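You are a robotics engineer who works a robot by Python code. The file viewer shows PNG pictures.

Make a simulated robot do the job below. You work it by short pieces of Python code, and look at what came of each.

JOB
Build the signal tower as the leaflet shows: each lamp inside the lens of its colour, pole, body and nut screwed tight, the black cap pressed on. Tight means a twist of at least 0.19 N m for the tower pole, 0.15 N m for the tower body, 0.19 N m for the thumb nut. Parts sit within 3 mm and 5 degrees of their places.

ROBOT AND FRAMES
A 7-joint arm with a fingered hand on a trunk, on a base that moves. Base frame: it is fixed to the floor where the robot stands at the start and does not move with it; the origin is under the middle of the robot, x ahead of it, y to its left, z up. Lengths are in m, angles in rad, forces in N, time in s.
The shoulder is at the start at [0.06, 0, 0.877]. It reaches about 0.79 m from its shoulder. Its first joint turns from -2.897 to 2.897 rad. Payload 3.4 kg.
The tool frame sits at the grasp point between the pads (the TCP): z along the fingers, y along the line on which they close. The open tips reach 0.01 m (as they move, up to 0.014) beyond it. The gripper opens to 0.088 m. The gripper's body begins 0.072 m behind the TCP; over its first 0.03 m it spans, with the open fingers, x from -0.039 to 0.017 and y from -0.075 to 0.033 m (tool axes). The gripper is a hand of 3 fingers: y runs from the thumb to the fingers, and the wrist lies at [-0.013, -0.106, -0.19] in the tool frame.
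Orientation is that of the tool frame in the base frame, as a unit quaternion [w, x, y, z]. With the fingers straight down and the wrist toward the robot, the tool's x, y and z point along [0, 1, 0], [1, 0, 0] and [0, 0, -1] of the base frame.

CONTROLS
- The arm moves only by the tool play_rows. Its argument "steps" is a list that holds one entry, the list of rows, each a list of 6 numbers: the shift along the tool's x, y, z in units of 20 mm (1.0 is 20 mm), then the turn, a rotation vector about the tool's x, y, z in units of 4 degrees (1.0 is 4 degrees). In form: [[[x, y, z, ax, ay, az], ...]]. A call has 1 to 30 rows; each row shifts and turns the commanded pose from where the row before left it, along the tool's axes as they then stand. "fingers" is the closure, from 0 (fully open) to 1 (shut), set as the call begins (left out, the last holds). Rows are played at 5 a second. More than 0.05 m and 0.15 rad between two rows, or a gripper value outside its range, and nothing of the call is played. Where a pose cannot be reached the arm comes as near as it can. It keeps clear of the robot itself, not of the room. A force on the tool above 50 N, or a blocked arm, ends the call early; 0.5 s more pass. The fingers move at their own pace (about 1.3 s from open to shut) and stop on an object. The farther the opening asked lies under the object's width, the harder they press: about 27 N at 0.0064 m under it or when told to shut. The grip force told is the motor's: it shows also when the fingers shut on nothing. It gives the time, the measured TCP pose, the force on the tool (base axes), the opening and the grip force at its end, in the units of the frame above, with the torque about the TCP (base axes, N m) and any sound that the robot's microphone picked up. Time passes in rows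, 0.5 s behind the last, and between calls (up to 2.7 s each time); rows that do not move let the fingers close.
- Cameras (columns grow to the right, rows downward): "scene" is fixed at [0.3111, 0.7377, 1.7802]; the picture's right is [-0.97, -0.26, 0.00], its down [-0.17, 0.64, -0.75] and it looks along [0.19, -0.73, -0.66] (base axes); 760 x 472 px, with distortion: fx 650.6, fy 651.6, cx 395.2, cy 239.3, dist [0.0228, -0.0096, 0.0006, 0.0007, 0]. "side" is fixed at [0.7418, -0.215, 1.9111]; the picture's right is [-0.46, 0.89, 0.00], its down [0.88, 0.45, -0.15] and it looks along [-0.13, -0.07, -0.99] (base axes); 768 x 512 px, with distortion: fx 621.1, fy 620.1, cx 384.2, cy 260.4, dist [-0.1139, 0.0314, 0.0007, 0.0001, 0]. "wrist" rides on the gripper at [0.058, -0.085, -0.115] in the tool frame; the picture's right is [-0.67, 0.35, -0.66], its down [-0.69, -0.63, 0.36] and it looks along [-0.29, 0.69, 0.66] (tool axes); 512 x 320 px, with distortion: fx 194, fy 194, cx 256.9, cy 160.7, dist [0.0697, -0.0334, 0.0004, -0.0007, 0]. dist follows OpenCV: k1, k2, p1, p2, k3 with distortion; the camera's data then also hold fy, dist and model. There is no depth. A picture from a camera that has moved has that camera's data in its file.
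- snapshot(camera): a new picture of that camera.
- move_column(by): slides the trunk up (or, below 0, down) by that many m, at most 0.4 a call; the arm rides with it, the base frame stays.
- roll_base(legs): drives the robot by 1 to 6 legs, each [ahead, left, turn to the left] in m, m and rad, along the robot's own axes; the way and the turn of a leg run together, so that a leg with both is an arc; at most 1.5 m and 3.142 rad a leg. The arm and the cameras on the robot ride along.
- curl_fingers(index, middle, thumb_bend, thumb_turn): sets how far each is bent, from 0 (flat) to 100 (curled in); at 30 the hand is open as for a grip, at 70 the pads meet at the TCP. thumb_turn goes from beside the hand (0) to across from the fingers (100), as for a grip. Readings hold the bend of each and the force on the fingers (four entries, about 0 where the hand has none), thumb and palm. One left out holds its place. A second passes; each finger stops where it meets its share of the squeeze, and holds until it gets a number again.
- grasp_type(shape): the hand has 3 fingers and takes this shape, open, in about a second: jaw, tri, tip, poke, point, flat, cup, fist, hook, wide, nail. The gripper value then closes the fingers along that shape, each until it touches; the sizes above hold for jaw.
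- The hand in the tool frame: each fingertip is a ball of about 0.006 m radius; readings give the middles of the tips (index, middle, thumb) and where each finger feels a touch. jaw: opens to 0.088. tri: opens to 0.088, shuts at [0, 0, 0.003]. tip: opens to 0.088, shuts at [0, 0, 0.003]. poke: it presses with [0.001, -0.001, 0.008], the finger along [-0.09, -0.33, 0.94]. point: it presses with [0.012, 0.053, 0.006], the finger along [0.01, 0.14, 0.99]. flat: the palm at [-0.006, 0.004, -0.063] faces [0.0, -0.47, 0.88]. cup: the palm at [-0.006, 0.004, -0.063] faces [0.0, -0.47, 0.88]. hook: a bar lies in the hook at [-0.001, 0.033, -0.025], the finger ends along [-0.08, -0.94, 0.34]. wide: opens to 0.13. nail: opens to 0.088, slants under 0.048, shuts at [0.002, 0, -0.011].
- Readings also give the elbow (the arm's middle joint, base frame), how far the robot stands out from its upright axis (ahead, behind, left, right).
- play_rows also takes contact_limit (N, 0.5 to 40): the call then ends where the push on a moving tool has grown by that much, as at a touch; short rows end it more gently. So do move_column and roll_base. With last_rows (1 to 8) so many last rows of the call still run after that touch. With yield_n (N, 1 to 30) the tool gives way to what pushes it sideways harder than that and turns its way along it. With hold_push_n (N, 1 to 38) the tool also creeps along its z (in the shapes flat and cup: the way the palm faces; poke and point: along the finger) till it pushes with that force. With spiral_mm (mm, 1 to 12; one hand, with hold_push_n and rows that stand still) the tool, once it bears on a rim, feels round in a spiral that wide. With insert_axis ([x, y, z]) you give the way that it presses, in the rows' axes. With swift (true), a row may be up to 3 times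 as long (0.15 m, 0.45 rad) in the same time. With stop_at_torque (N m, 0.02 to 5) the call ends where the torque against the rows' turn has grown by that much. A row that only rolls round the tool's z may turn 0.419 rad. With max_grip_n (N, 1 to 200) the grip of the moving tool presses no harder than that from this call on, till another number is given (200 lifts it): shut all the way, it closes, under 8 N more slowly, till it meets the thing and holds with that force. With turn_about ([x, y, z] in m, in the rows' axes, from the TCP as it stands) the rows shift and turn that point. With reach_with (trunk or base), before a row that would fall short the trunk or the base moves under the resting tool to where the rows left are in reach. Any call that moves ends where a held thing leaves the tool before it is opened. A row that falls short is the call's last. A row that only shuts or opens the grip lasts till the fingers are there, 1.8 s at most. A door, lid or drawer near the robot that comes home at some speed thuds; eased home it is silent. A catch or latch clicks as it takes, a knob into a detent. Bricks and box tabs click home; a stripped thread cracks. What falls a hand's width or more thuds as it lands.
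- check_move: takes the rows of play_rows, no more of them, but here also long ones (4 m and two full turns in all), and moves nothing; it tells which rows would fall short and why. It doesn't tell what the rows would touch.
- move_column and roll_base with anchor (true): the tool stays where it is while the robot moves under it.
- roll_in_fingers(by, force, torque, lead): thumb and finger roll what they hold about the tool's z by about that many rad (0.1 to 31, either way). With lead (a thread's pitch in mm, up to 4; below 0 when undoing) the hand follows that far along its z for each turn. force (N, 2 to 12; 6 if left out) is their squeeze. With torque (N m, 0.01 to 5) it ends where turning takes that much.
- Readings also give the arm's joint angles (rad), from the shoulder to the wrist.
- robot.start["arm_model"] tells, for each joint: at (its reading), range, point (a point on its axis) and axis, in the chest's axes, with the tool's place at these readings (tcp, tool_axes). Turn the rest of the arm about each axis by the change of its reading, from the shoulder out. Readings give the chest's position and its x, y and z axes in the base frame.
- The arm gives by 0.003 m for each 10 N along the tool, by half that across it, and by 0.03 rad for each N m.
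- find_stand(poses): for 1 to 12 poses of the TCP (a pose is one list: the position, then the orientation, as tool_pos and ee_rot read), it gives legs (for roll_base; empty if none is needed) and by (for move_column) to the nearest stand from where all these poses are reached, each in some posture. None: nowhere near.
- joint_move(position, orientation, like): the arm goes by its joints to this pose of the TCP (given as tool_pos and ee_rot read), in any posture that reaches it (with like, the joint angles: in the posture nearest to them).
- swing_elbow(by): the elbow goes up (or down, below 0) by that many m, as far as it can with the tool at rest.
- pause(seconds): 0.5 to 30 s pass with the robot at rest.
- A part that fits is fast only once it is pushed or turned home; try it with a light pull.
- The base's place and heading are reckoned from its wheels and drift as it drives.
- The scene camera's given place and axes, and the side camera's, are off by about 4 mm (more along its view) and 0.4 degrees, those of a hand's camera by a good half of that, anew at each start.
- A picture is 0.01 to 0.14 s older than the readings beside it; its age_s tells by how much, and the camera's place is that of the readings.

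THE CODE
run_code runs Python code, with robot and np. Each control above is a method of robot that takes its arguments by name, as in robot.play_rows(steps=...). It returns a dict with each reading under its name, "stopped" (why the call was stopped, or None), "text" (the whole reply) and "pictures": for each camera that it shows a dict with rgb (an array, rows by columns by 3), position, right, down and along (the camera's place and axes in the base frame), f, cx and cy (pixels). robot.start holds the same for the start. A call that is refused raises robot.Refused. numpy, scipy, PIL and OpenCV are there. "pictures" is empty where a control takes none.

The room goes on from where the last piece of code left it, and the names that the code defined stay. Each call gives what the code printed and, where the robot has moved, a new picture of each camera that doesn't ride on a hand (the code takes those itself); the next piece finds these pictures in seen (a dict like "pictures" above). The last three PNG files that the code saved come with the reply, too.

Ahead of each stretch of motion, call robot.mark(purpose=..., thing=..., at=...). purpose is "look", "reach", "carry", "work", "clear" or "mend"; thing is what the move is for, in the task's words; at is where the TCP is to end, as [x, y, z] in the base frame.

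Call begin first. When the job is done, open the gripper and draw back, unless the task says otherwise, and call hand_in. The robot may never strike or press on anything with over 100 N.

Request:
begin()

```text
The code runs in /workdir/runs/start0.
time_s: 0.0
tool_pos: [0.4354, 0.3514, 0.9842]
ee_rot: [0.001, 0.706, 0.708, 0.0]
contact_force: [-1.1, -0.5, -0.7]
moment: [0.0, 0.0, 0.02]
grip_width: 0.0876
grip_force: 0.0
shape: jaw
bend: [30.0, 30.0, 30.0, 97.0]
finger forces: [0.0, 0.0, 0.0, 0.0, 0.1, 0.1]
fingertips: [[0.0044, 0.0483, 0.0015], [-0.009, 0.05, 0.0028], [-0.0002, -0.0497, 0.0011]]
joint angles: [1.506, -0.719, 1.719, 1.094, 0.436, 1.26, 0.499]
elbow: [0.0799, 0.1784, 1.072]
trunk travel left (down, up): [-0.35, 0.24]
robot x, y, heading: [-0.0003, 0.0008, 0.004]
stands out: [0.499, 0.245, 0.427, 0.237]
chest position: [-0.0003, 0.0015, 0.8758]
chest axes: [[1.0, 0.0, 0.0005], [0.0, 1.0, -0.0012], [-0.0005, 0.0012, 1.0]]
at 0 s; pictures: scene, side
```

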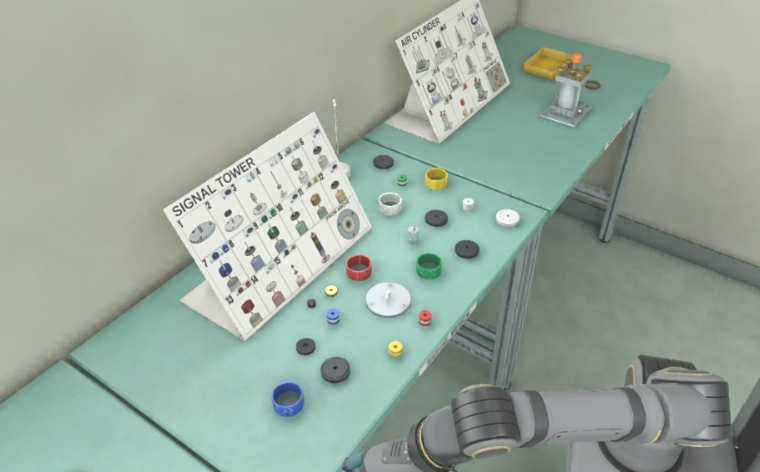

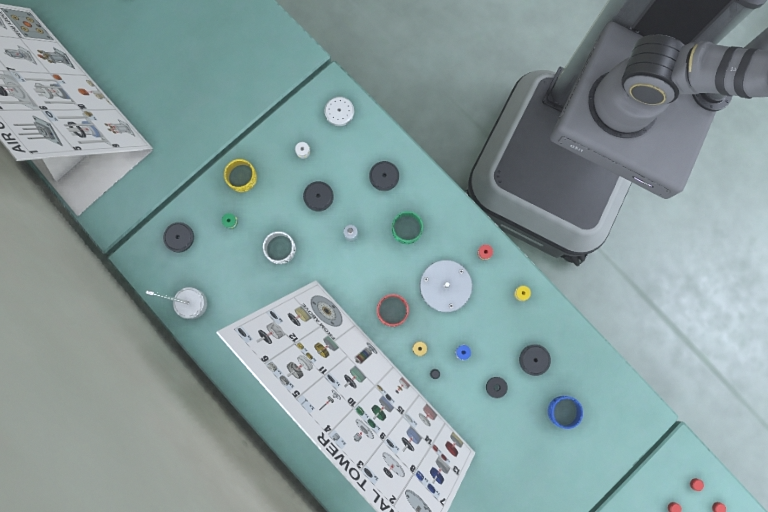

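```python
import numpy as np, cv2
from PIL import Image
print(robot.start.keys())
for k,v in robot.start.items():
    if k!='pictures': print(k, v if k!='text' else '')
P=robot.start['pictures']
for k,v in P.items():
    print(k,{a:(b if a!='rgb' else b.shape) for a,b in v.items()})
def save(name,img,box=None,s=1):
    im=Image.fromarray(np.ascontiguousarray(img))
    if box: im=im.crop(box)
    im=im.resize((int(im.width*s),int(im.height*s)),Image.LANCZOS)
    im.save(name)
save('a.png',P['scene']['rgb'],(155,100,385,345),5)
save('b.png',P['side']['rgb'],(205,270,485,512),5)
w=robot.snapshot(camera='wrist')
print(w.keys())
```

```text
dict_keys(['stopped', 'text', 'time_s', 'tool_pos', 'ee_rot', 'contact_force', 'moment', 'grip_width', 'grip_force', 'shape', 'bend', 'finger forces', 'fingertips', 'joint angles', 'elbow', 'trunk travel left (down, up)', 'robot x, y, heading', 'stands out', 'chest position', 'chest axes', 'pictures', 'arm_model'])
stopped None
text 
time_s 0.0
tool_pos [0.4354, 0.3514, 0.9842]
ee_rot [0.001, 0.706, 0.708, 0.0]
contact_force [-1.1, -0.5, -0.7]
moment [0.0, 0.0, 0.02]
grip_width 0.0876
grip_force 0.0
shape jaw
bend [30.0, 30.0, 30.0, 97.0]
finger forces [0.0, 0.0, 0.0, 0.0, 0.1, 0.1]
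fingertips [[0.0044, 0.0483, 0.0015], [-0.009, 0.05, 0.0028], [-0.0002, -0.0497, 0.0011]]
joint angles [1.506, -0.719, 1.719, 1.094, 0.436, 1.26, 0.499]
elbow [0.0799, 0.1784, 1.072]
trunk travel left (down, up) [-0.35, 0.24]
robot x, y, heading [-0.0003, 0.0008, 0.004]
stands out [0.499, 0.245, 0.427, 0.237]
chest position [-0.0003, 0.0015, 0.8758]
chest axes [[1.0, 0.0, 0.0005], [0.0, 1.0, -0.0012], [-0.0005, 0.0012, 1.0]]
arm_model {'at': [1.50587, -0.71838, 1.71932, 1.09397, 0.43668, 1.25978, 0.49986], 'range': [[-2.86234, 2.86234], [-1.46608, 2.05949], [-2.56563, 2.56563], [0.03491, 2.56563], [-2.86234, 2.86234], [-2.00713, 2.00713], [-3.00197, 3.00197]], 'point': [[0.0604, -0.0009, -0.1532], [0.0604, -0.0011, 0.0003], [0.0571, 0.0501, 0.0592], [0.083, 0.1757, 0.1932], [0.1509, 0.2383, 0.2435], [0.3306, 0.3348, 0.2982], [0.3727, 0.335, 0.2423]], 'axis': [[-0.0005, 0.0012, -1.0], [0.9979, 0.065, -0.0004], [-0.0424, 0.6558, 0.7537], [-0.1963, 0.7342, -0.6499], [0.8509, 0.4569, 0.2591], [-0.384, 0.8777, -0.2868], [0.6017, 0.0023, -0.7987]], 'slides': [False, False, False, False, False, False, False], 'tcp': [0.4365, 0.348, 0.1084], 'tool_axes': [[-0.0013, 1.0, 0.0019], [1.0, 0.0013, -0.0001], [-0.0001, 0.0019, -1.0]]}
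scene {'position': array([0.3111, 0.7377, 1.7802]), 'right': array([-0.9667, -0.256 ,  0.    ]), 'down': array([-0.1687,  0.637 , -0.7521]), 'along': array([ 0.1925, -0.7271, -0.659 ]), 'f': 650.6, 'cx': 395.2, 'cy': 239.3, 'fy': 651.6, 'dist': array([ 0.0228, -0.0096,  0.0006,  0.0007,  0.    ]), 'model': 'radial', 'age_s': 0.073, 'rgb': (472, 760, 3)}
wrist {'position': array([0.3491, 0.4069, 1.0996]), 'right': array([ 0.3472, -0.6699,  0.6562]), 'down': array([-0.629 , -0.6854, -0.367 ]), 'along': array([ 0.6956, -0.2854, -0.6594]), 'f': 194.0, 'cx': 256.9, 'cy': 160.7, 'fy': 194.0, 'dist': array([ 0.0697, -0.0334,  0.0004, -0.0007,  0.    ]), 'model': 'radial', 'age_s': 0.026, 'rgb': (320, 512, 3)}
side {'position': array([ 0.7418, -0.215 ,  1.9111]), 'right': array([-0.4576,  0.8891,  0.    ]), 'down': array([ 0.8796,  0.4527, -0.146 ]), 'along': array([-0.1298, -0.0668, -0.9893]), 'f': 621.1, 'cx': 384.2, 'cy': 260.4, 'fy': 620.1, 'dist': array([-1.139e-01,  3.140e-02,  7.000e-04,  1.000e-04,  0.000e+00]), 'model': 'radial', 'age_s': 0.106, 'rgb': (512, 768, 3)}
dict_keys(['stopped', 'text', 'taken', 'pictures'])
at 0 s; pictures: a.png, b.png
```

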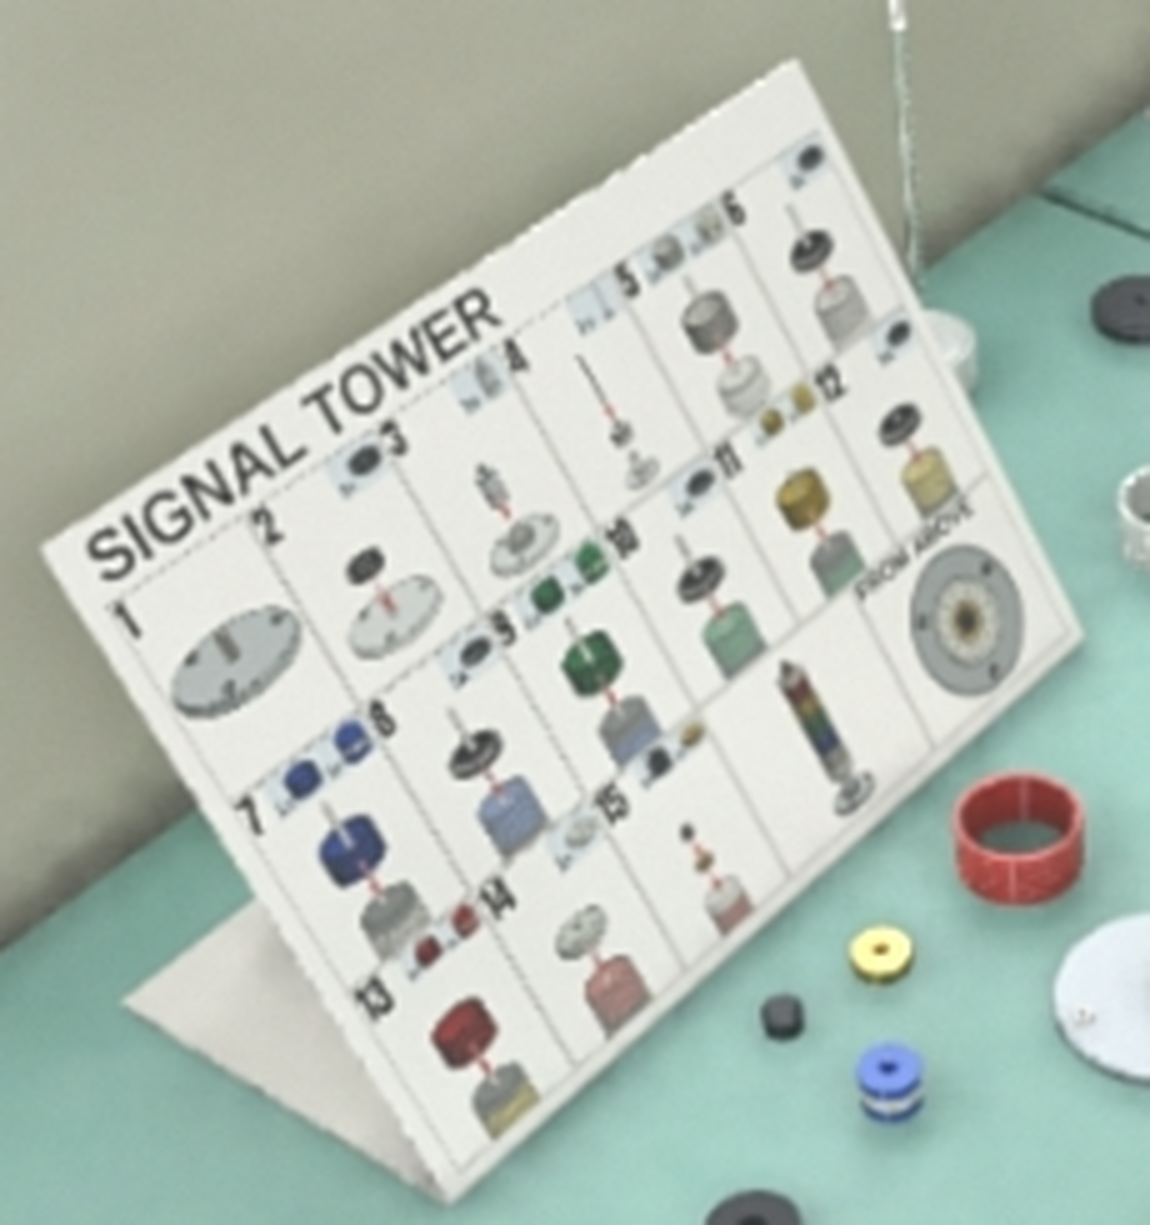

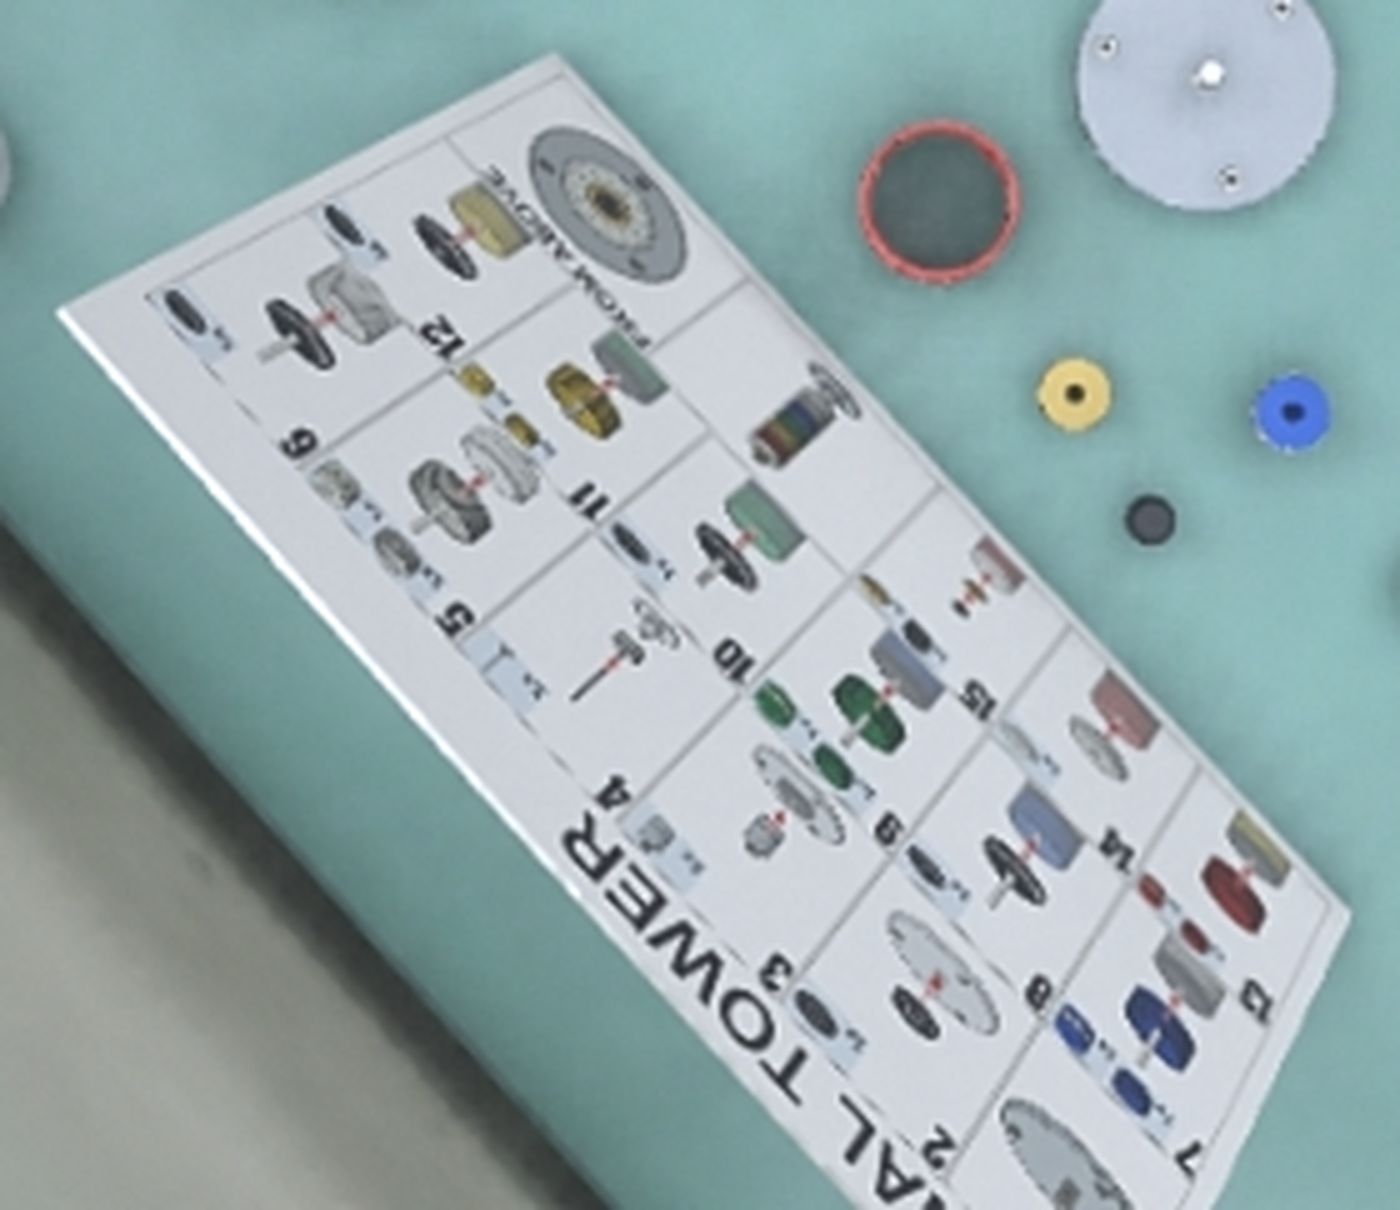

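```python
def snap(cam,n=1):
    acc=None
    for i in range(n):
        p=robot.snapshot(camera=cam)['pictures'][cam]
        acc=p['rgb'].astype(float) if acc is None else acc+p['rgb']
    p=dict(p); p['rgb']=np.clip(acc/n+0.5,0,255).astype(np.uint8)
    return p
import time
t=time.time()
S0=snap('scene',8); D0=snap('side',8); W0=snap('wrist',4)
print(time.time()-t)
src=np.float32([[155+42/5,100+545/5],[155+797/5,100+60/5],[155+1084/5,100+635/5],[155+450/5,100+1203/5]])-0.5
dst=np.float32([[0,0],[1500,0],[1500,1060],[0,1060]])
H=cv2.getPerspectiveTransform(src,dst)
Image.fromarray(cv2.warpPerspective(S0['rgb'],H,(1500,1060),flags=cv2.INTER_LANCZOS4)).save('a.png')
save('b.png',S0['rgb'],(255,85,535,425),4)
save('c.png',W0['rgb'],None,2.5)
```

```text
13.494338512420654
at 0 s; pictures: a.png, b.png, c.png
```

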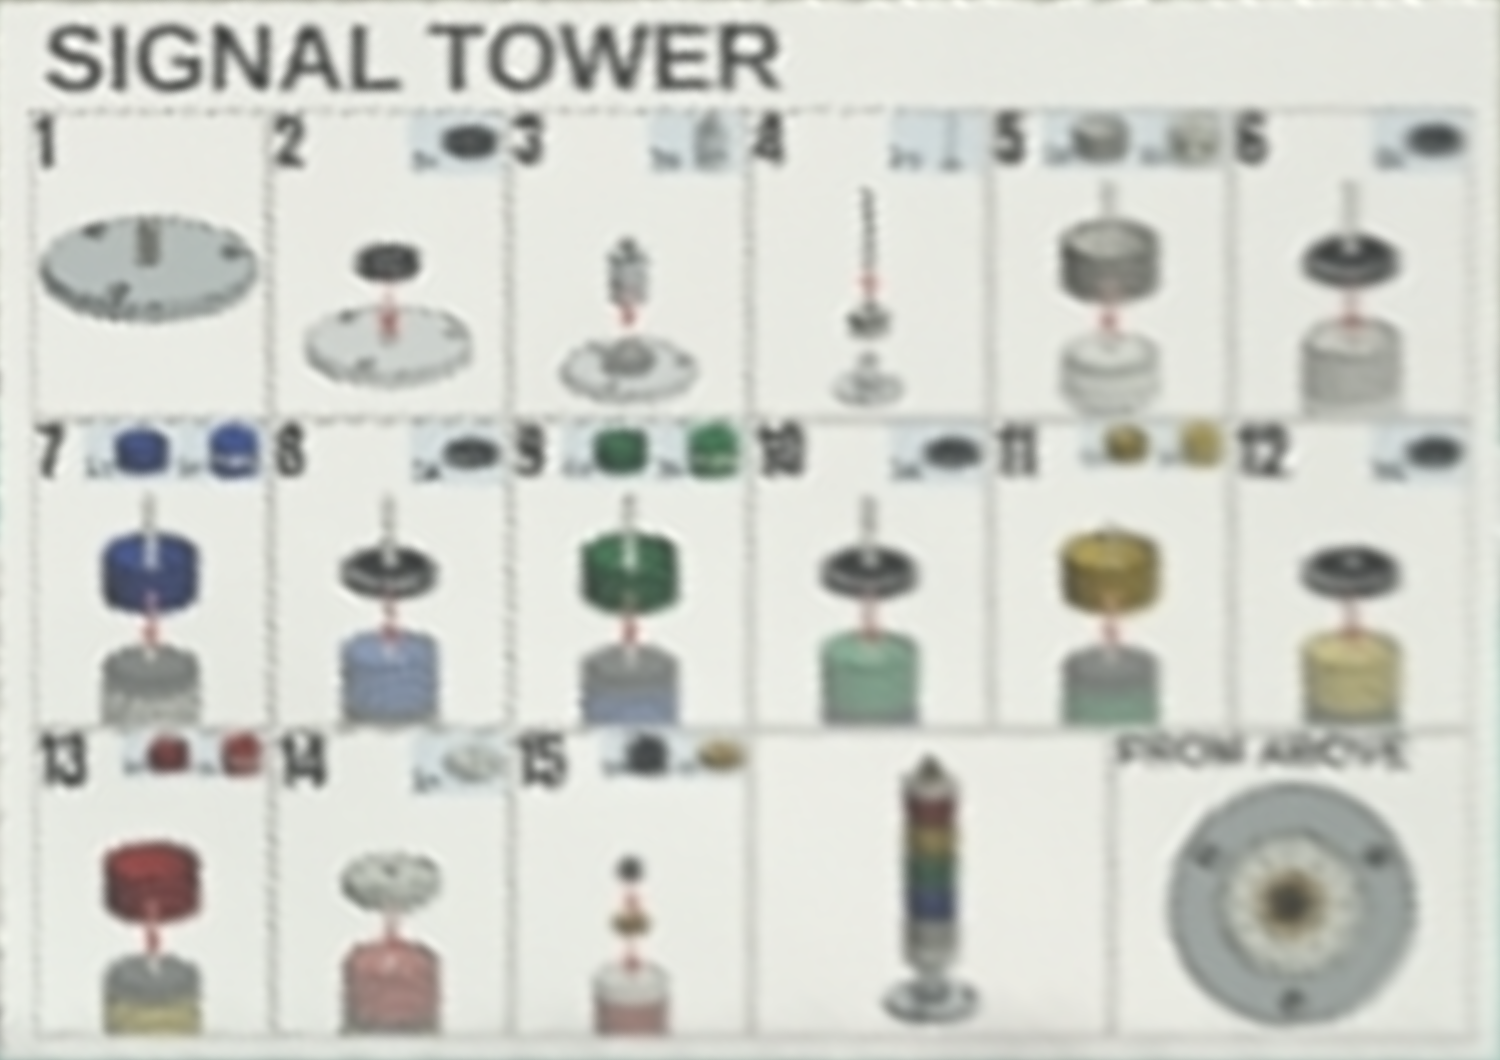

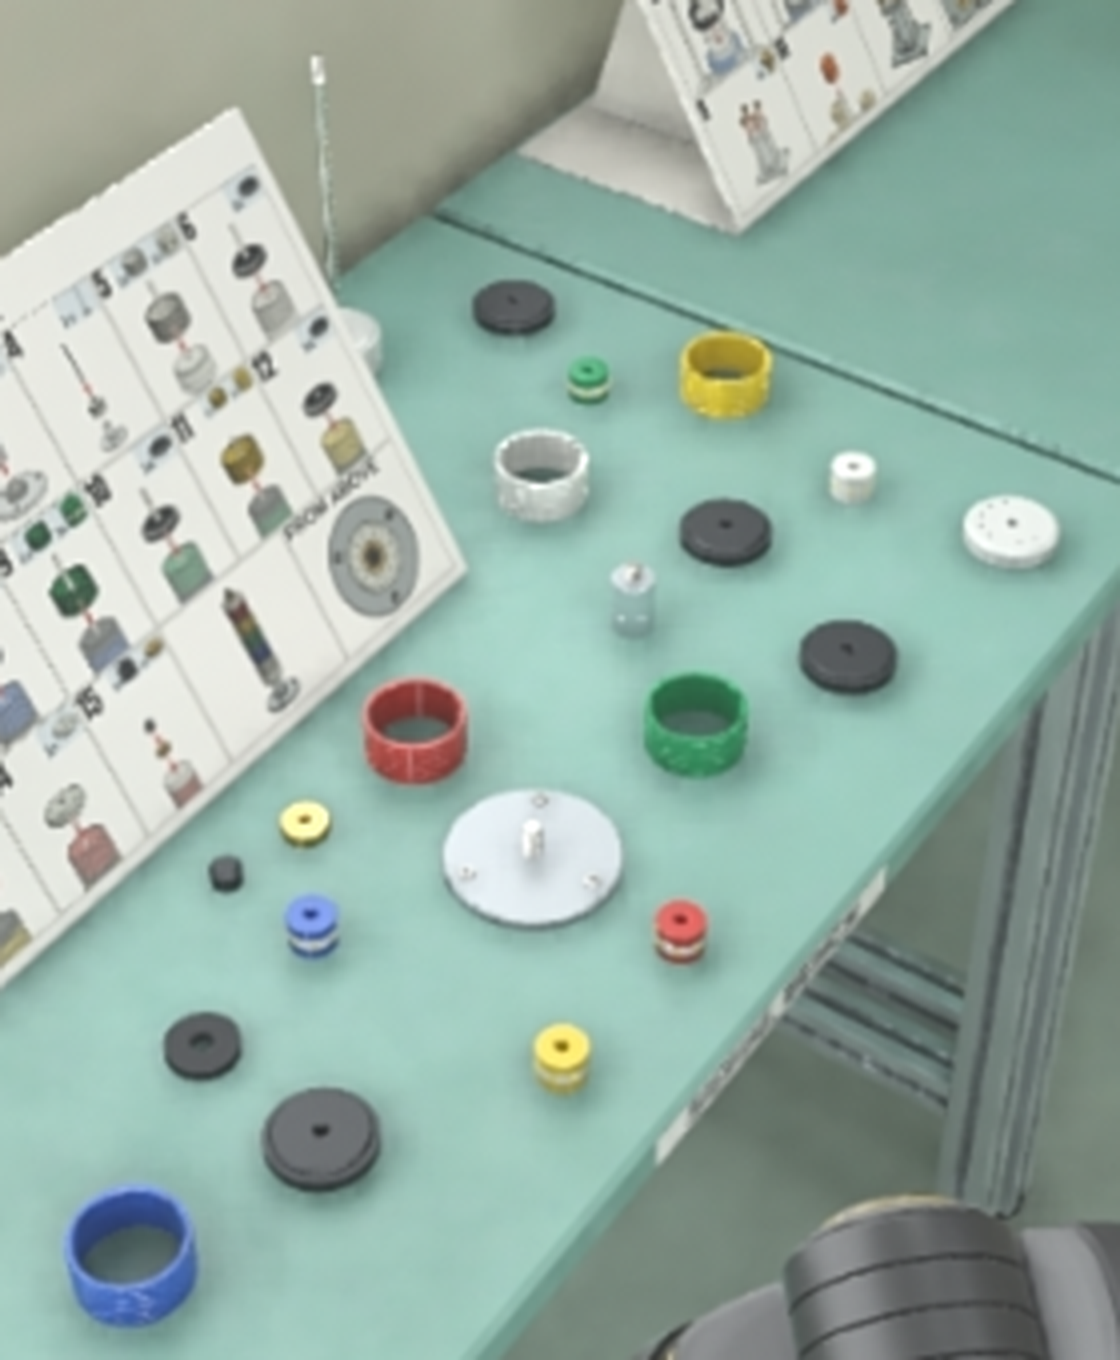

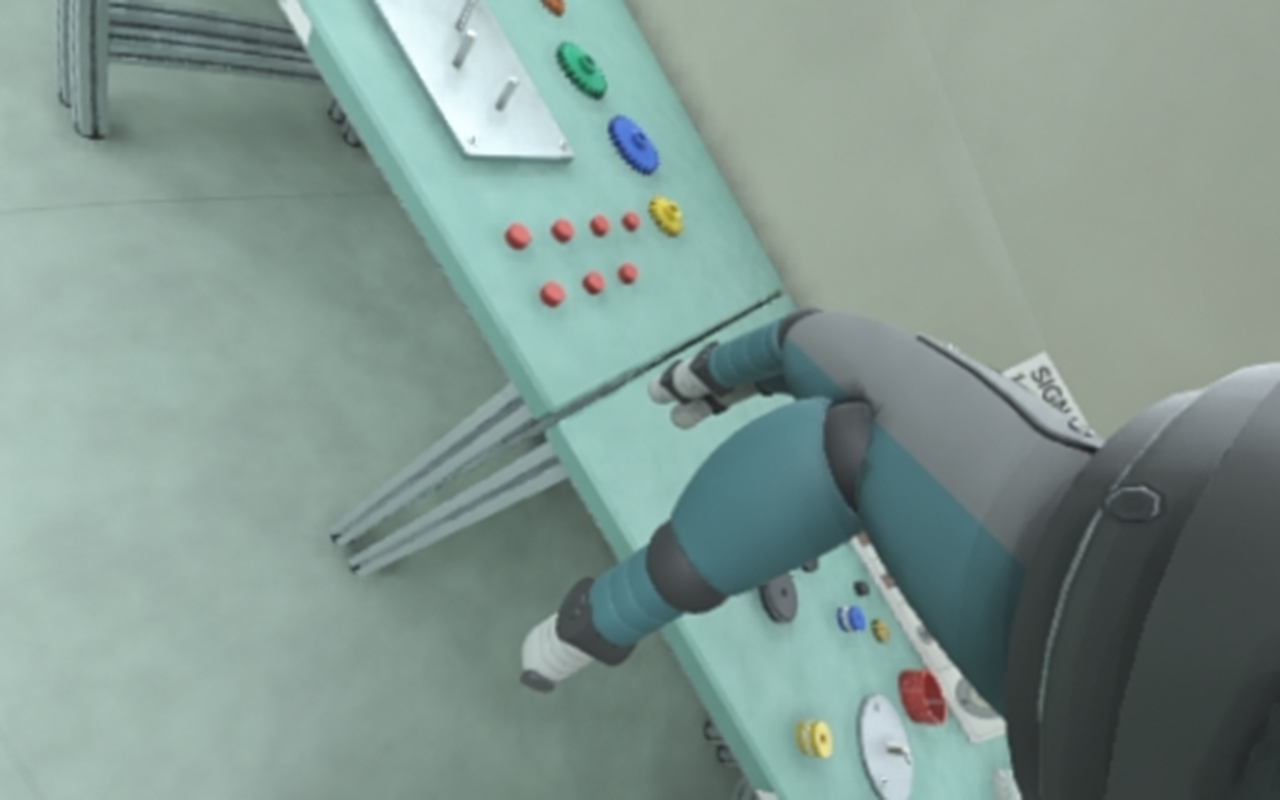

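```python
save('a.png',D0['rgb'],(135,85,425,335),5)
save('b.png',D0['rgb'],(365,195,605,445),5)
def Kof(p): return np.array([[p['f'],0,p['cx']],[0,p['fy'],p['cy']],[0,0,1.]])
def Rof(p):
    R=np.array([p['right'],p['down'],p['along']],float)
    u,s,vt=np.linalg.svd(R); return u@vt
def ray(p,uv):
    n=cv2.undistortPointsIter(np.array(uv,float).reshape(1,1,2),Kof(p),np.array(p['dist'],float),None,None,(3,50,1e-10)).ravel()
    d=Rof(p).T@np.array([n[0],n[1],1.]); return np.array(p['position'],float),d/np.linalg.norm(d)
def proj(p,X):
    X=np.array(X,float).reshape(-1,3)
    Xc=(X-np.array(p['position']))@Rof(p).T
    x=Xc[:,0]/Xc[:,2]; y=Xc[:,1]/Xc[:,2]; k1,k2,p1,p2,k3=p['dist']; r2=x*x+y*y
    f=1+k1*r2+k2*r2**2+k3*r2**3
    xd=x*f+2*p1*x*y+p2*(r2+2*x*x); yd=y*f+p1*(r2+2*y*y)+2*p2*x*y
    return np.stack([p['f']*xd+p['cx'],p['fy']*yd+p['cy']],1)
def onz(p,uv,z):
    o,d=ray(p,uv); return o+d*(z-o[2])/d[2]
def tri(*obs):
    A=np.zeros((3,3)); b=np.zeros(3); rs=[ray(p,uv) for p,uv in obs]
    for o,d in rs:
        M=np.eye(3)-np.outer(d,d); A+=M; b+=M@o
    X=np.linalg.solve(A,b)
    return X,[np.linalg.norm(np.cross(X-o,d)) for o,d in rs]
np.set_printoptions(precision=4,suppress=True,linewidth=160)
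sc=lambda u,v:(255+u/4-0.5,85+v/4-0.5)
pts={'disc1':(sc(513,300),(177.5,236.5)),'lampG':(sc(589,370),(229,220)),'lampW':(sc(853,466),(302.5,149.5)),'cover':(sc(1012,523),(339,110)),
'disc2':(sc(725,524),(318,195.5)),'disc3':(sc(847,649),(384.5,175)),'lampR':(sc(681,920),(486,252)),'lampY':(sc(562,1046),(523,293)),'nut':(sc(305,820),(419.5,348.5)),
'lampB':(sc(311,914),(463,352)),'washer':(sc(202,1040),(497,387)),'disc4':(sc(321,1131),(535.5,360)),'stud':(sc(533,825),(446.5,284)),'rod':(sc(317,60),(147,292))}
for k,(a,b) in pts.items(): print(k,*tri((S0,a),(D0,b)))
```

```text
disc1 [ 0.7231 -0.657   0.7888] [np.float64(0.008018456147061537), np.float64(0.008018456147061427)]
lampG [ 0.6518 -0.5835  0.7952] [np.float64(0.00821026512664787), np.float64(0.008210265126647758)]
lampW [ 0.47   -0.5268  0.7951] [np.float64(0.008482140546215246), np.float64(0.008482140546215391)]
cover [ 0.368  -0.5037  0.7893] [np.float64(0.007708172032115698), np.float64(0.007708172032115733)]
disc2 [ 0.5349 -0.4593  0.7896] [np.float64(0.007829927378112332), np.float64(0.007829927378112105)]
disc3 [ 0.4437 -0.367   0.7896] [np.float64(0.007364180865962354), np.float64(0.007364180865962316)]
lampR [ 0.4889 -0.1353  0.7966] [np.float64(0.008357821682122636), np.float64(0.008357821682122693)]
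lampY [ 0.5261 -0.0423  0.796 ] [np.float64(0.007923637361653696), np.float64(0.007923637361653748)]
nut [ 0.7003 -0.1644  0.7858] [np.float64(0.00805582651454433), np.float64(0.008055826514544161)]
lampB [ 0.6712 -0.0928  0.7963] [np.float64(0.007680613006580251), np.float64(0.007680613006580288)]
washer [ 0.6991 -0.0094  0.7866] [np.float64(0.007448375856864876), np.float64(0.007448375856864736)]
disc4 [0.6242 0.031  0.7904] [np.float64(0.00790759333419054), np.float64(0.007907593334190258)]
stud [ 0.5764 -0.1737  0.8046] [np.float64(0.007723051162441281), np.float64(0.007723051162441254)]
rod [ 0.8197 -0.5736  1.0003] [np.float64(0.008228071735933375), np.float64(0.008228071735933432)]
at 0 s; pictures: a.png, b.png
```

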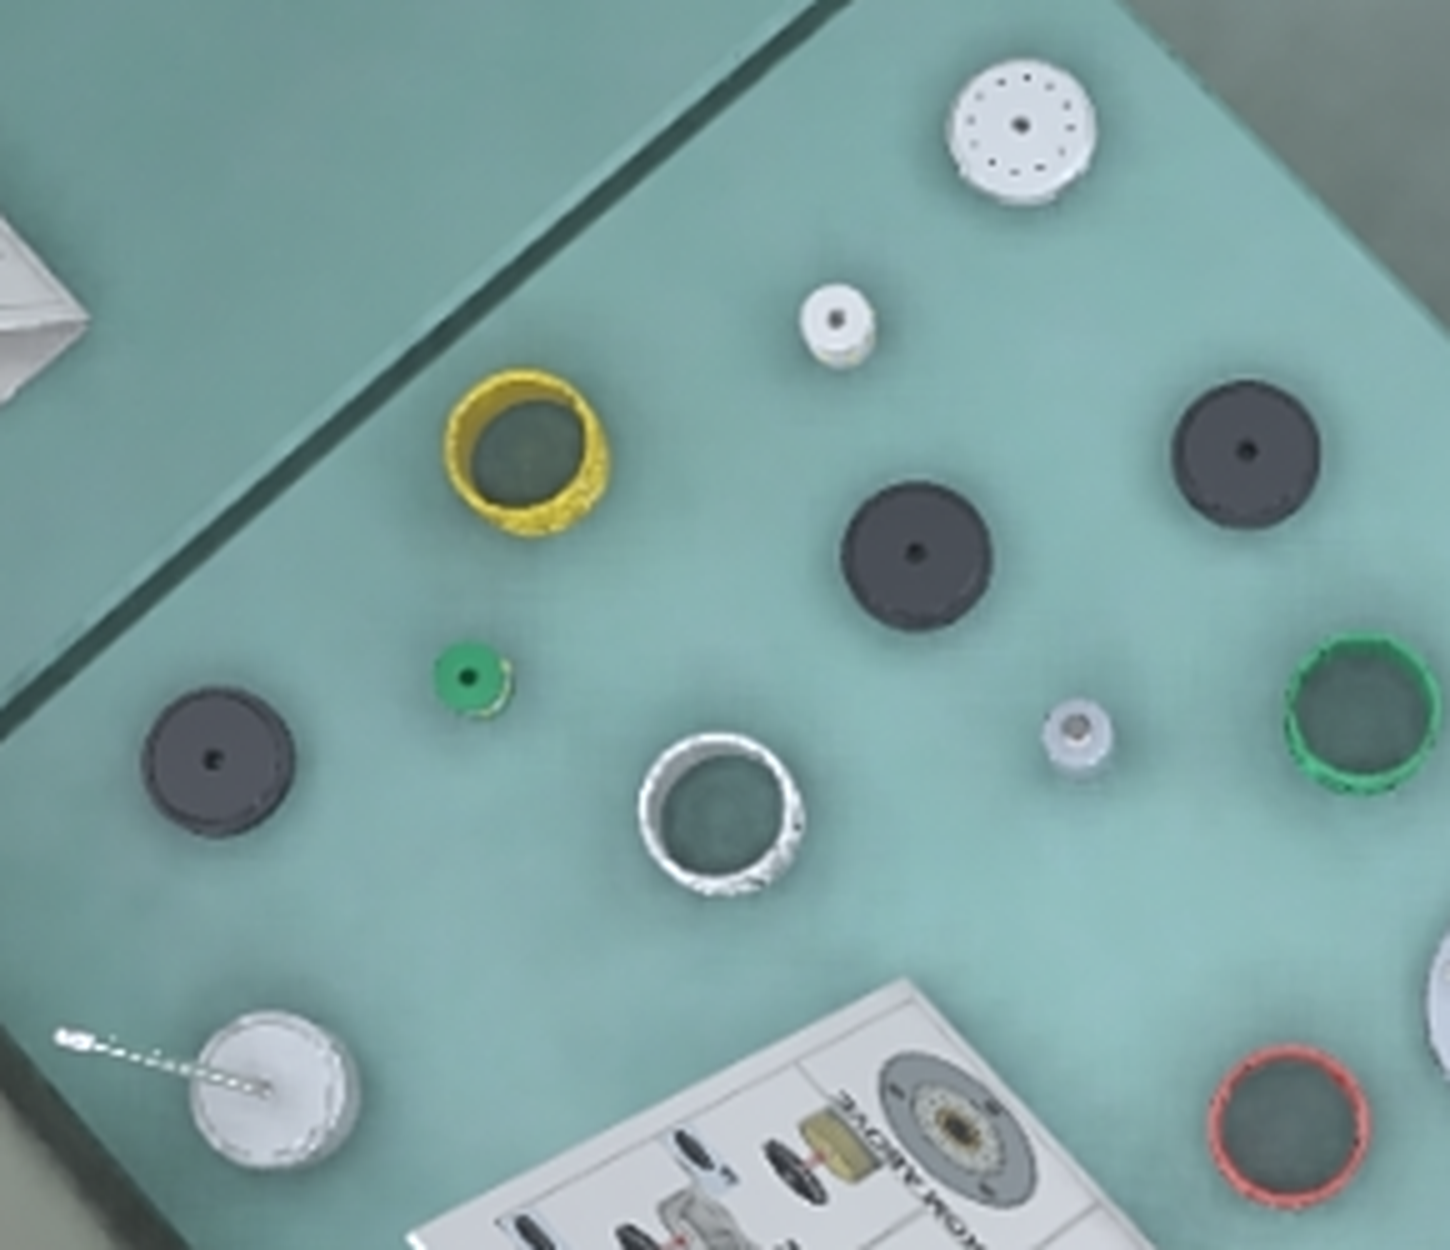

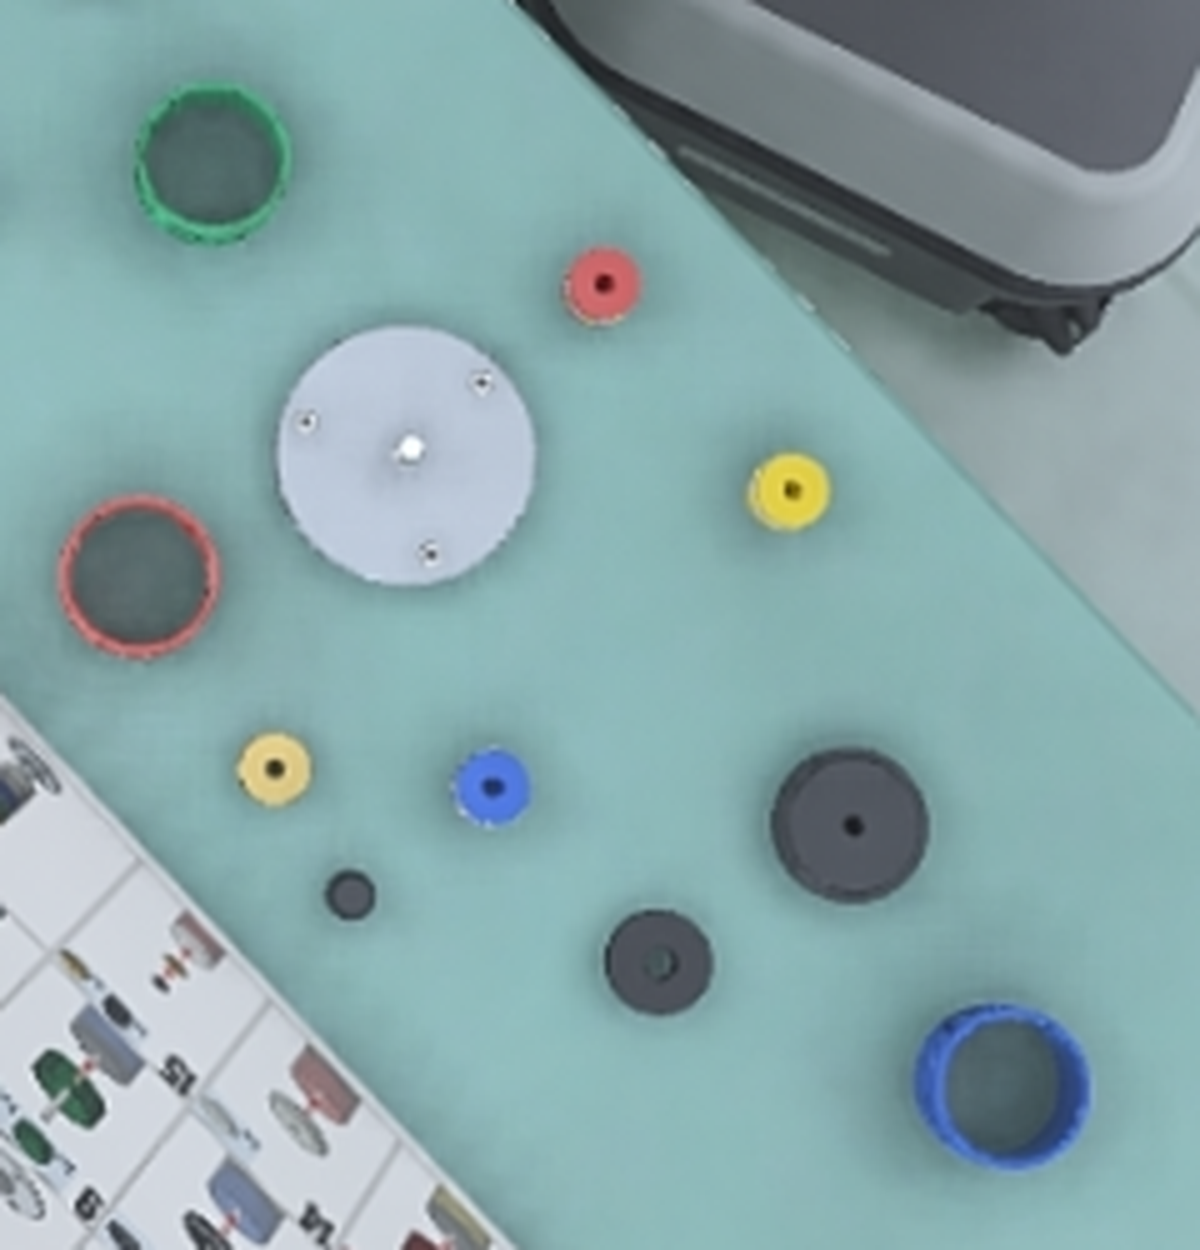

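```python
save('a.png',D0['rgb'],(440,0,768,300),4)
save('b.png',S0['rgb'],(330,170,760,472),3)
zt=0.775
for n,uv in {'cornerR':(332,62),'cornerL':(678,421),'backR':(108,257),'leafBR':(316,281),'leafBL':(475,453)}.items(): print(n,onz(D0,uv,zt))
print('leaf top R',tri((S0,(314,111.5)),(D0,(216.5,332))))
print('leaf bot R',tri((S0,(371.5,226.5)),(D0,(315.5,280.5))))
print('leaf bot L',tri((S0,(244.5,340)),(D0,(475,452.5))))
for n,uv in {'leafTL':(163,208.5)}.items(): print(n,onz(S0,uv,1.03))
for n,uv in {'legfoot':(503,388),'leg2':(487,385)}.items(): print(n,onz(S0,uv,0.0))
for n,uv in {'base fr':(470,190),'base fl':(585,255),'base':(500,222)}.items(): print(n,onz(D0,uv,0.2))
for n,uv in {'chest fr':(552,140),'chest fl':(668,197)}.items(): print(n,onz(D0,uv,0.7))
print([m for m in dir(robot) if not m.startswith('_')])
```

```text
cornerR [ 0.2883 -0.5639  0.775 ]
cornerL [0.6111 0.3248 0.775 ]
backR [ 0.826  -0.7596  0.775 ]
leafBR [ 0.6844 -0.3859  0.775 ]
leafBL [0.8286 0.0125 0.775 ]
leaf top R (array([ 0.8177, -0.4397,  1.0434]), [np.float64(0.008838146227417836), np.float64(0.008838146227417683)])
leaf bot R (array([ 0.6765, -0.3894,  0.7821]), [np.float64(0.008485387954615835), np.float64(0.008485387954615953)])
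leaf bot L (array([0.8204, 0.0071, 0.7831]), [np.float64(0.007536591672676464), np.float64(0.007536591672676178)])
leafTL [ 0.9667 -0.0637  1.03  ]
legfoot [ 0.299  -0.6011  0.    ]
leg2 [ 0.3516 -0.5994  0.    ]
base fr [ 0.2254 -0.2064  0.2   ]
base fl [0.2442 0.1661 0.2   ]
base [ 0.27   -0.0901  0.2   ]
chest fr [ 0.202  -0.1048  0.7   ]
chest fl [0.199  0.1608 0.7   ]
['Refused', 'start']
at 0 s; pictures: a.png, b.png
```

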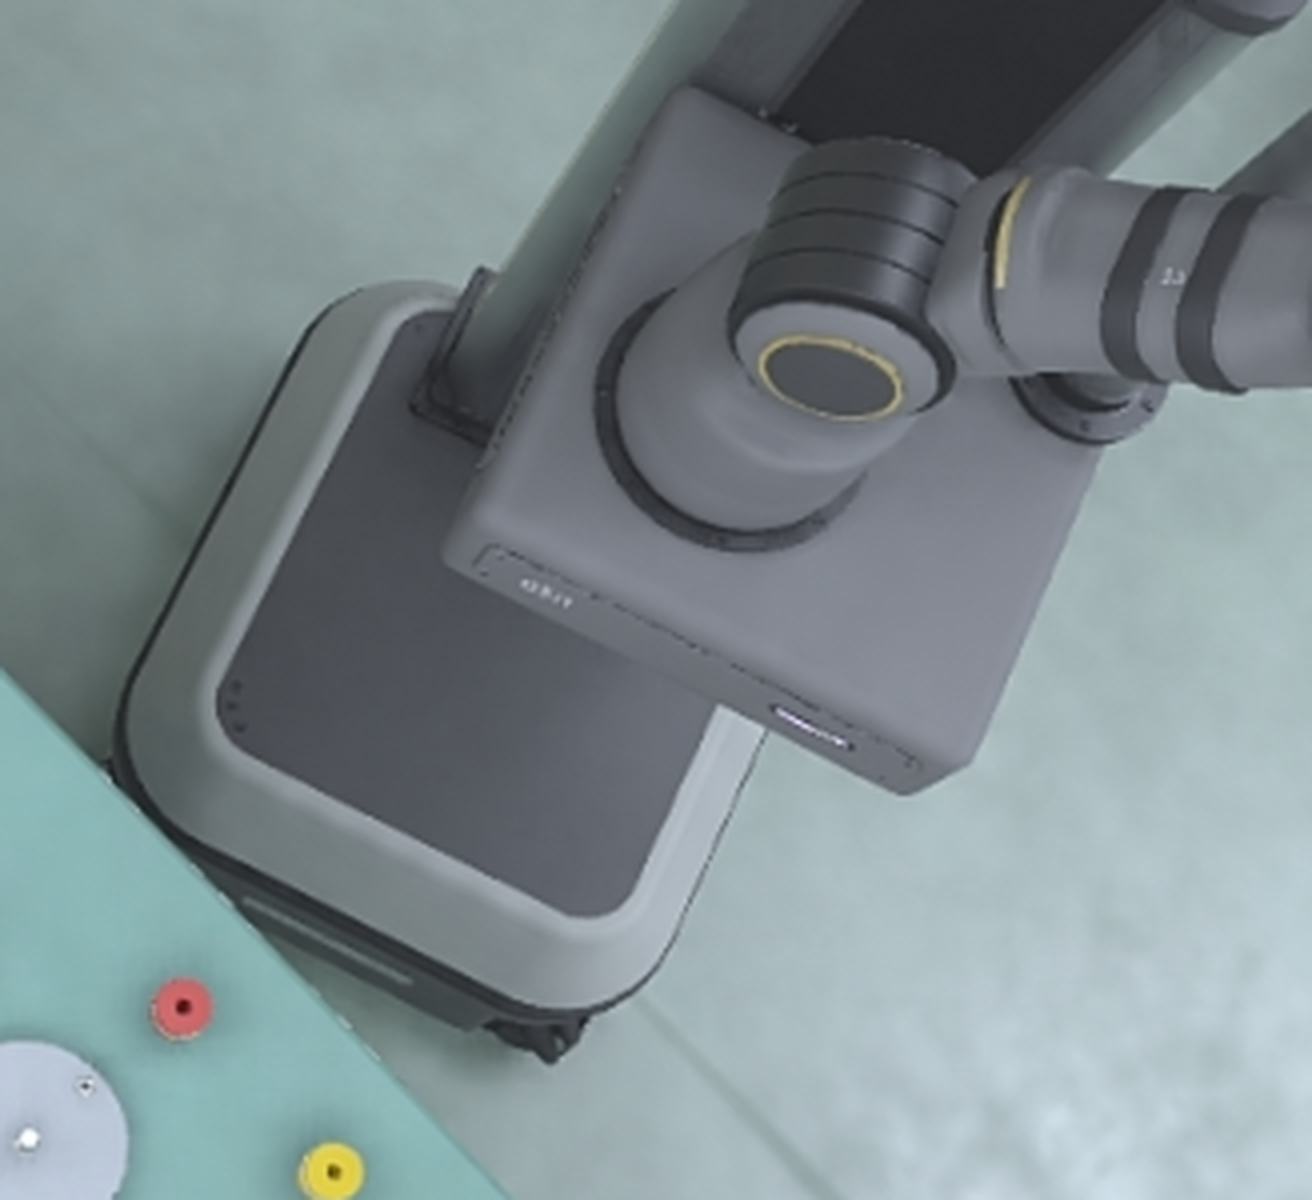

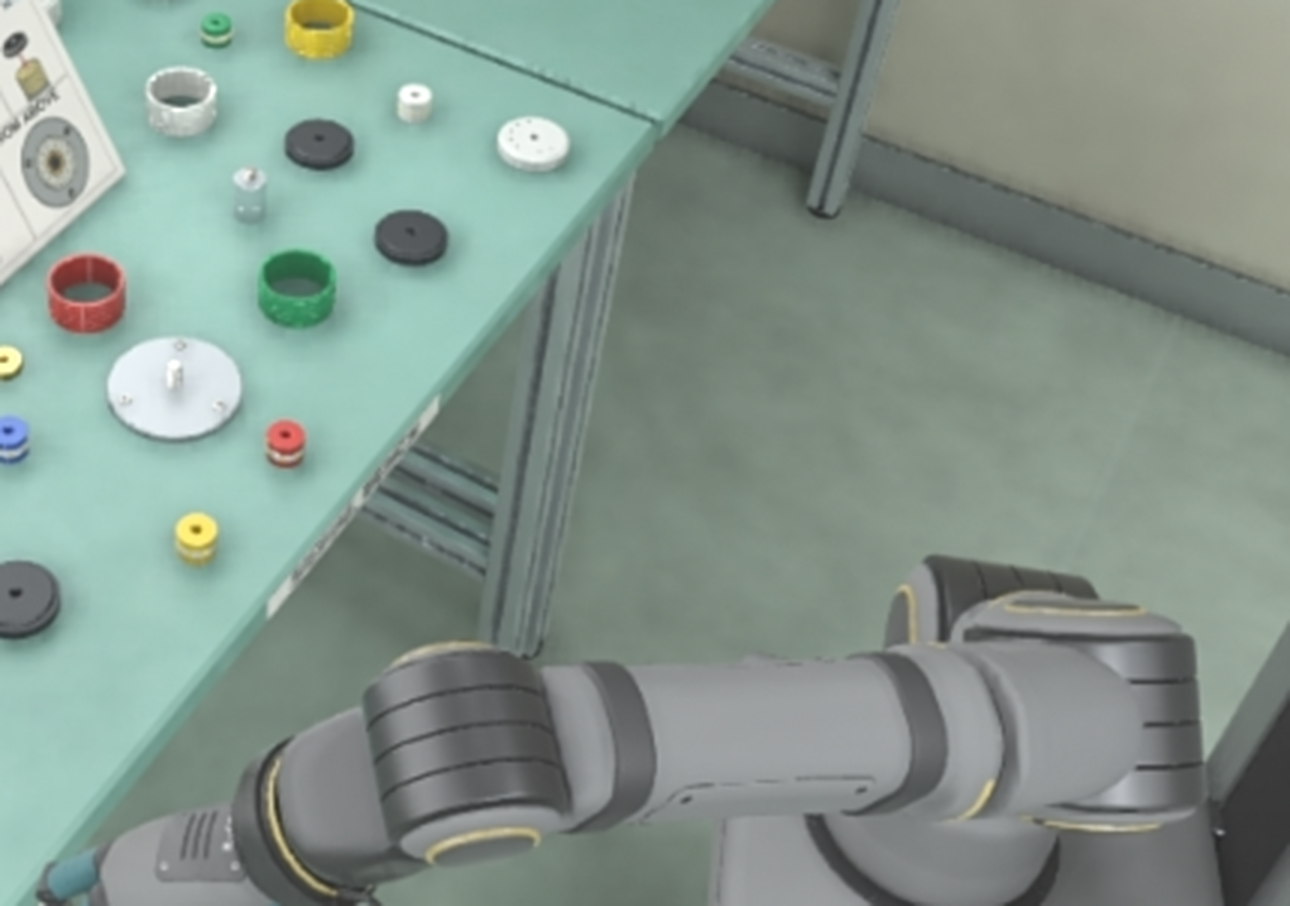

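```python
from scipy.spatial.transform import Rotation as Rot
from scipy.optimize import least_squares
AM=robot.start['arm_model']
Q0=np.array(AM['at']); JP=np.array(AM['point']); JA=np.array(AM['axis']); JA/=np.linalg.norm(JA,axis=1)[:,None]; JR=np.array(AM['range'])
T0p=np.array(AM['tcp']); T0R=np.array(AM['tool_axes']).T
u,s,vt=np.linalg.svd(T0R); T0R=u@vt
def rv(v):
    th=np.linalg.norm(v)
    if th<1e-12: return np.eye(3)
    k=v/th; K=np.array([[0,-k[2],k[1]],[k[2],0,-k[0]],[-k[1],k[0],0]])
    return np.eye(3)+np.sin(th)*K+(1-np.cos(th))*K@K
def fk(q):
    R=np.eye(3); t=np.zeros(3); pts=[]; axs=[]
    for i in range(7):
        pts.append(R@JP[i]+t); axs.append(R@JA[i])
        Ri=rv(JA[i]*(q[i]-Q0[i])); ti=JP[i]-Ri@JP[i]
        t=R@ti+t; R=R@Ri
    return R@T0p+t, R@T0R, np.array(pts), np.array(axs)
p,R,pts_,axs=fk(np.zeros(7)); print(p,R,pts_,axs,sep='\n')
def q2R(q): return Rot.from_quat([q[1],q[2],q[3],q[0]]).as_matrix()
def R2q(R):
    x,y,z,w=Rot.from_matrix(R).as_quat(); return [float(w),float(x),float(y),float(z)]
r=robot.check_move(steps=[[[0,0,1,0,0,0],[-10,0,0,0,0,0]]]); print(r)
r=robot.check_move(steps=[[[0,25,1,0,0,0]]]); print(r)
Rd=np.array([[0,1,0],[1,0,0],[0,0,-1.]]).T
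Rh=rv(np.array([0,0,-0.348]))@Rd
print(robot.find_stand(poses=[[0.82,-0.574,0.99]+R2q(Rh)]))
print(robot.find_stand(poses=[[0.82,-0.574,0.99]+R2q(Rh),[0.576,-0.174,0.8]+R2q(Rh),[0.576,-0.174,1.06]+R2q(Rh),[0.68,0.12,0.8]+R2q(Rh)]))
```

```text
[0.0907 0.0106 0.7866]
[[-0.0001 -0.7983  0.6022]
 [ 1.     -0.0007 -0.0008]
 [ 0.0011  0.6022  0.7983]]
[[ 0.0604 -0.0009 -0.1532]
 [ 0.0605 -0.0012  0.0003]
 [ 0.0606 -0.0012  0.0784]
 [ 0.095  -0.0014  0.2607]
 [ 0.0608 -0.0016  0.3601]
 [ 0.0609 -0.0018  0.5713]
 [ 0.061  -0.0019  0.6413]]
[[-0.0005  0.0012 -1.    ]
 [-0.0001  1.      0.0012]
 [ 0.0006 -0.0012  1.    ]
 [-0.      1.      0.0012]
 [ 0.0007 -0.0012  1.    ]
 [-0.      1.      0.0011]
 [ 0.0006 -0.0011  1.    ]]
{'stopped': None, 'text': 'every row is in reach\nfingertips at the last pose, as now bent (base frame): [[0.485, 0.155, 0.963], [0.486, 0.141, 0.962], [0.386, 0.149, 0.964]]', 'every row is in reach': '', 'fingertips at the last pose, as now bent (base frame)': [[0.485, 0.155, 0.963], [0.486, 0.141, 0.962], [0.386, 0.149, 0.964]], 'pictures': {}}
{'stopped': None, 'text': 'would fall short: row 1 (row 1: the arm is stretched; short by 0.409 m and 0.0 rad; no clear posture reaches the last pose from here; it does with the base 0.318 m ahead and 0.318 to the left; with reach_with the robot looks for a place from which the rows are in reach)\nfingertips at the last pose, as now bent (base frame): [[0.985, 0.355, 0.963], [0.986, 0.341, 0.962], [0.886, 0.35, 0.964]]', 'would fall short': 'row 1 (row 1: the arm is stretched; short by 0.409 m and 0.0 rad; no clear posture reaches the last pose from here; it does with the base 0.318 m ahead and 0.318 to the left; with reach_with the robot looks for a place from which the rows are in reach)', 'fingertips at the last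 pose, as now bent (base frame)': [[0.985, 0.355, 0.963], [0.986, 0.341, 0.962], [0.886, 0.35, 0.964]], 'pictures': {}}
{'stopped': None, 'text': 'legs: [[0.375, -0.225, 0.0]]\nby: 0.2', 'legs': [[0.375, -0.225, 0.0]], 'by': 0.2, 'pictures': {}}
{'stopped': None, 'text': 'legs: None\nby: None', 'legs': None, 'by': None, 'pictures': {}}
at 0 s; pictures: scene, side
```

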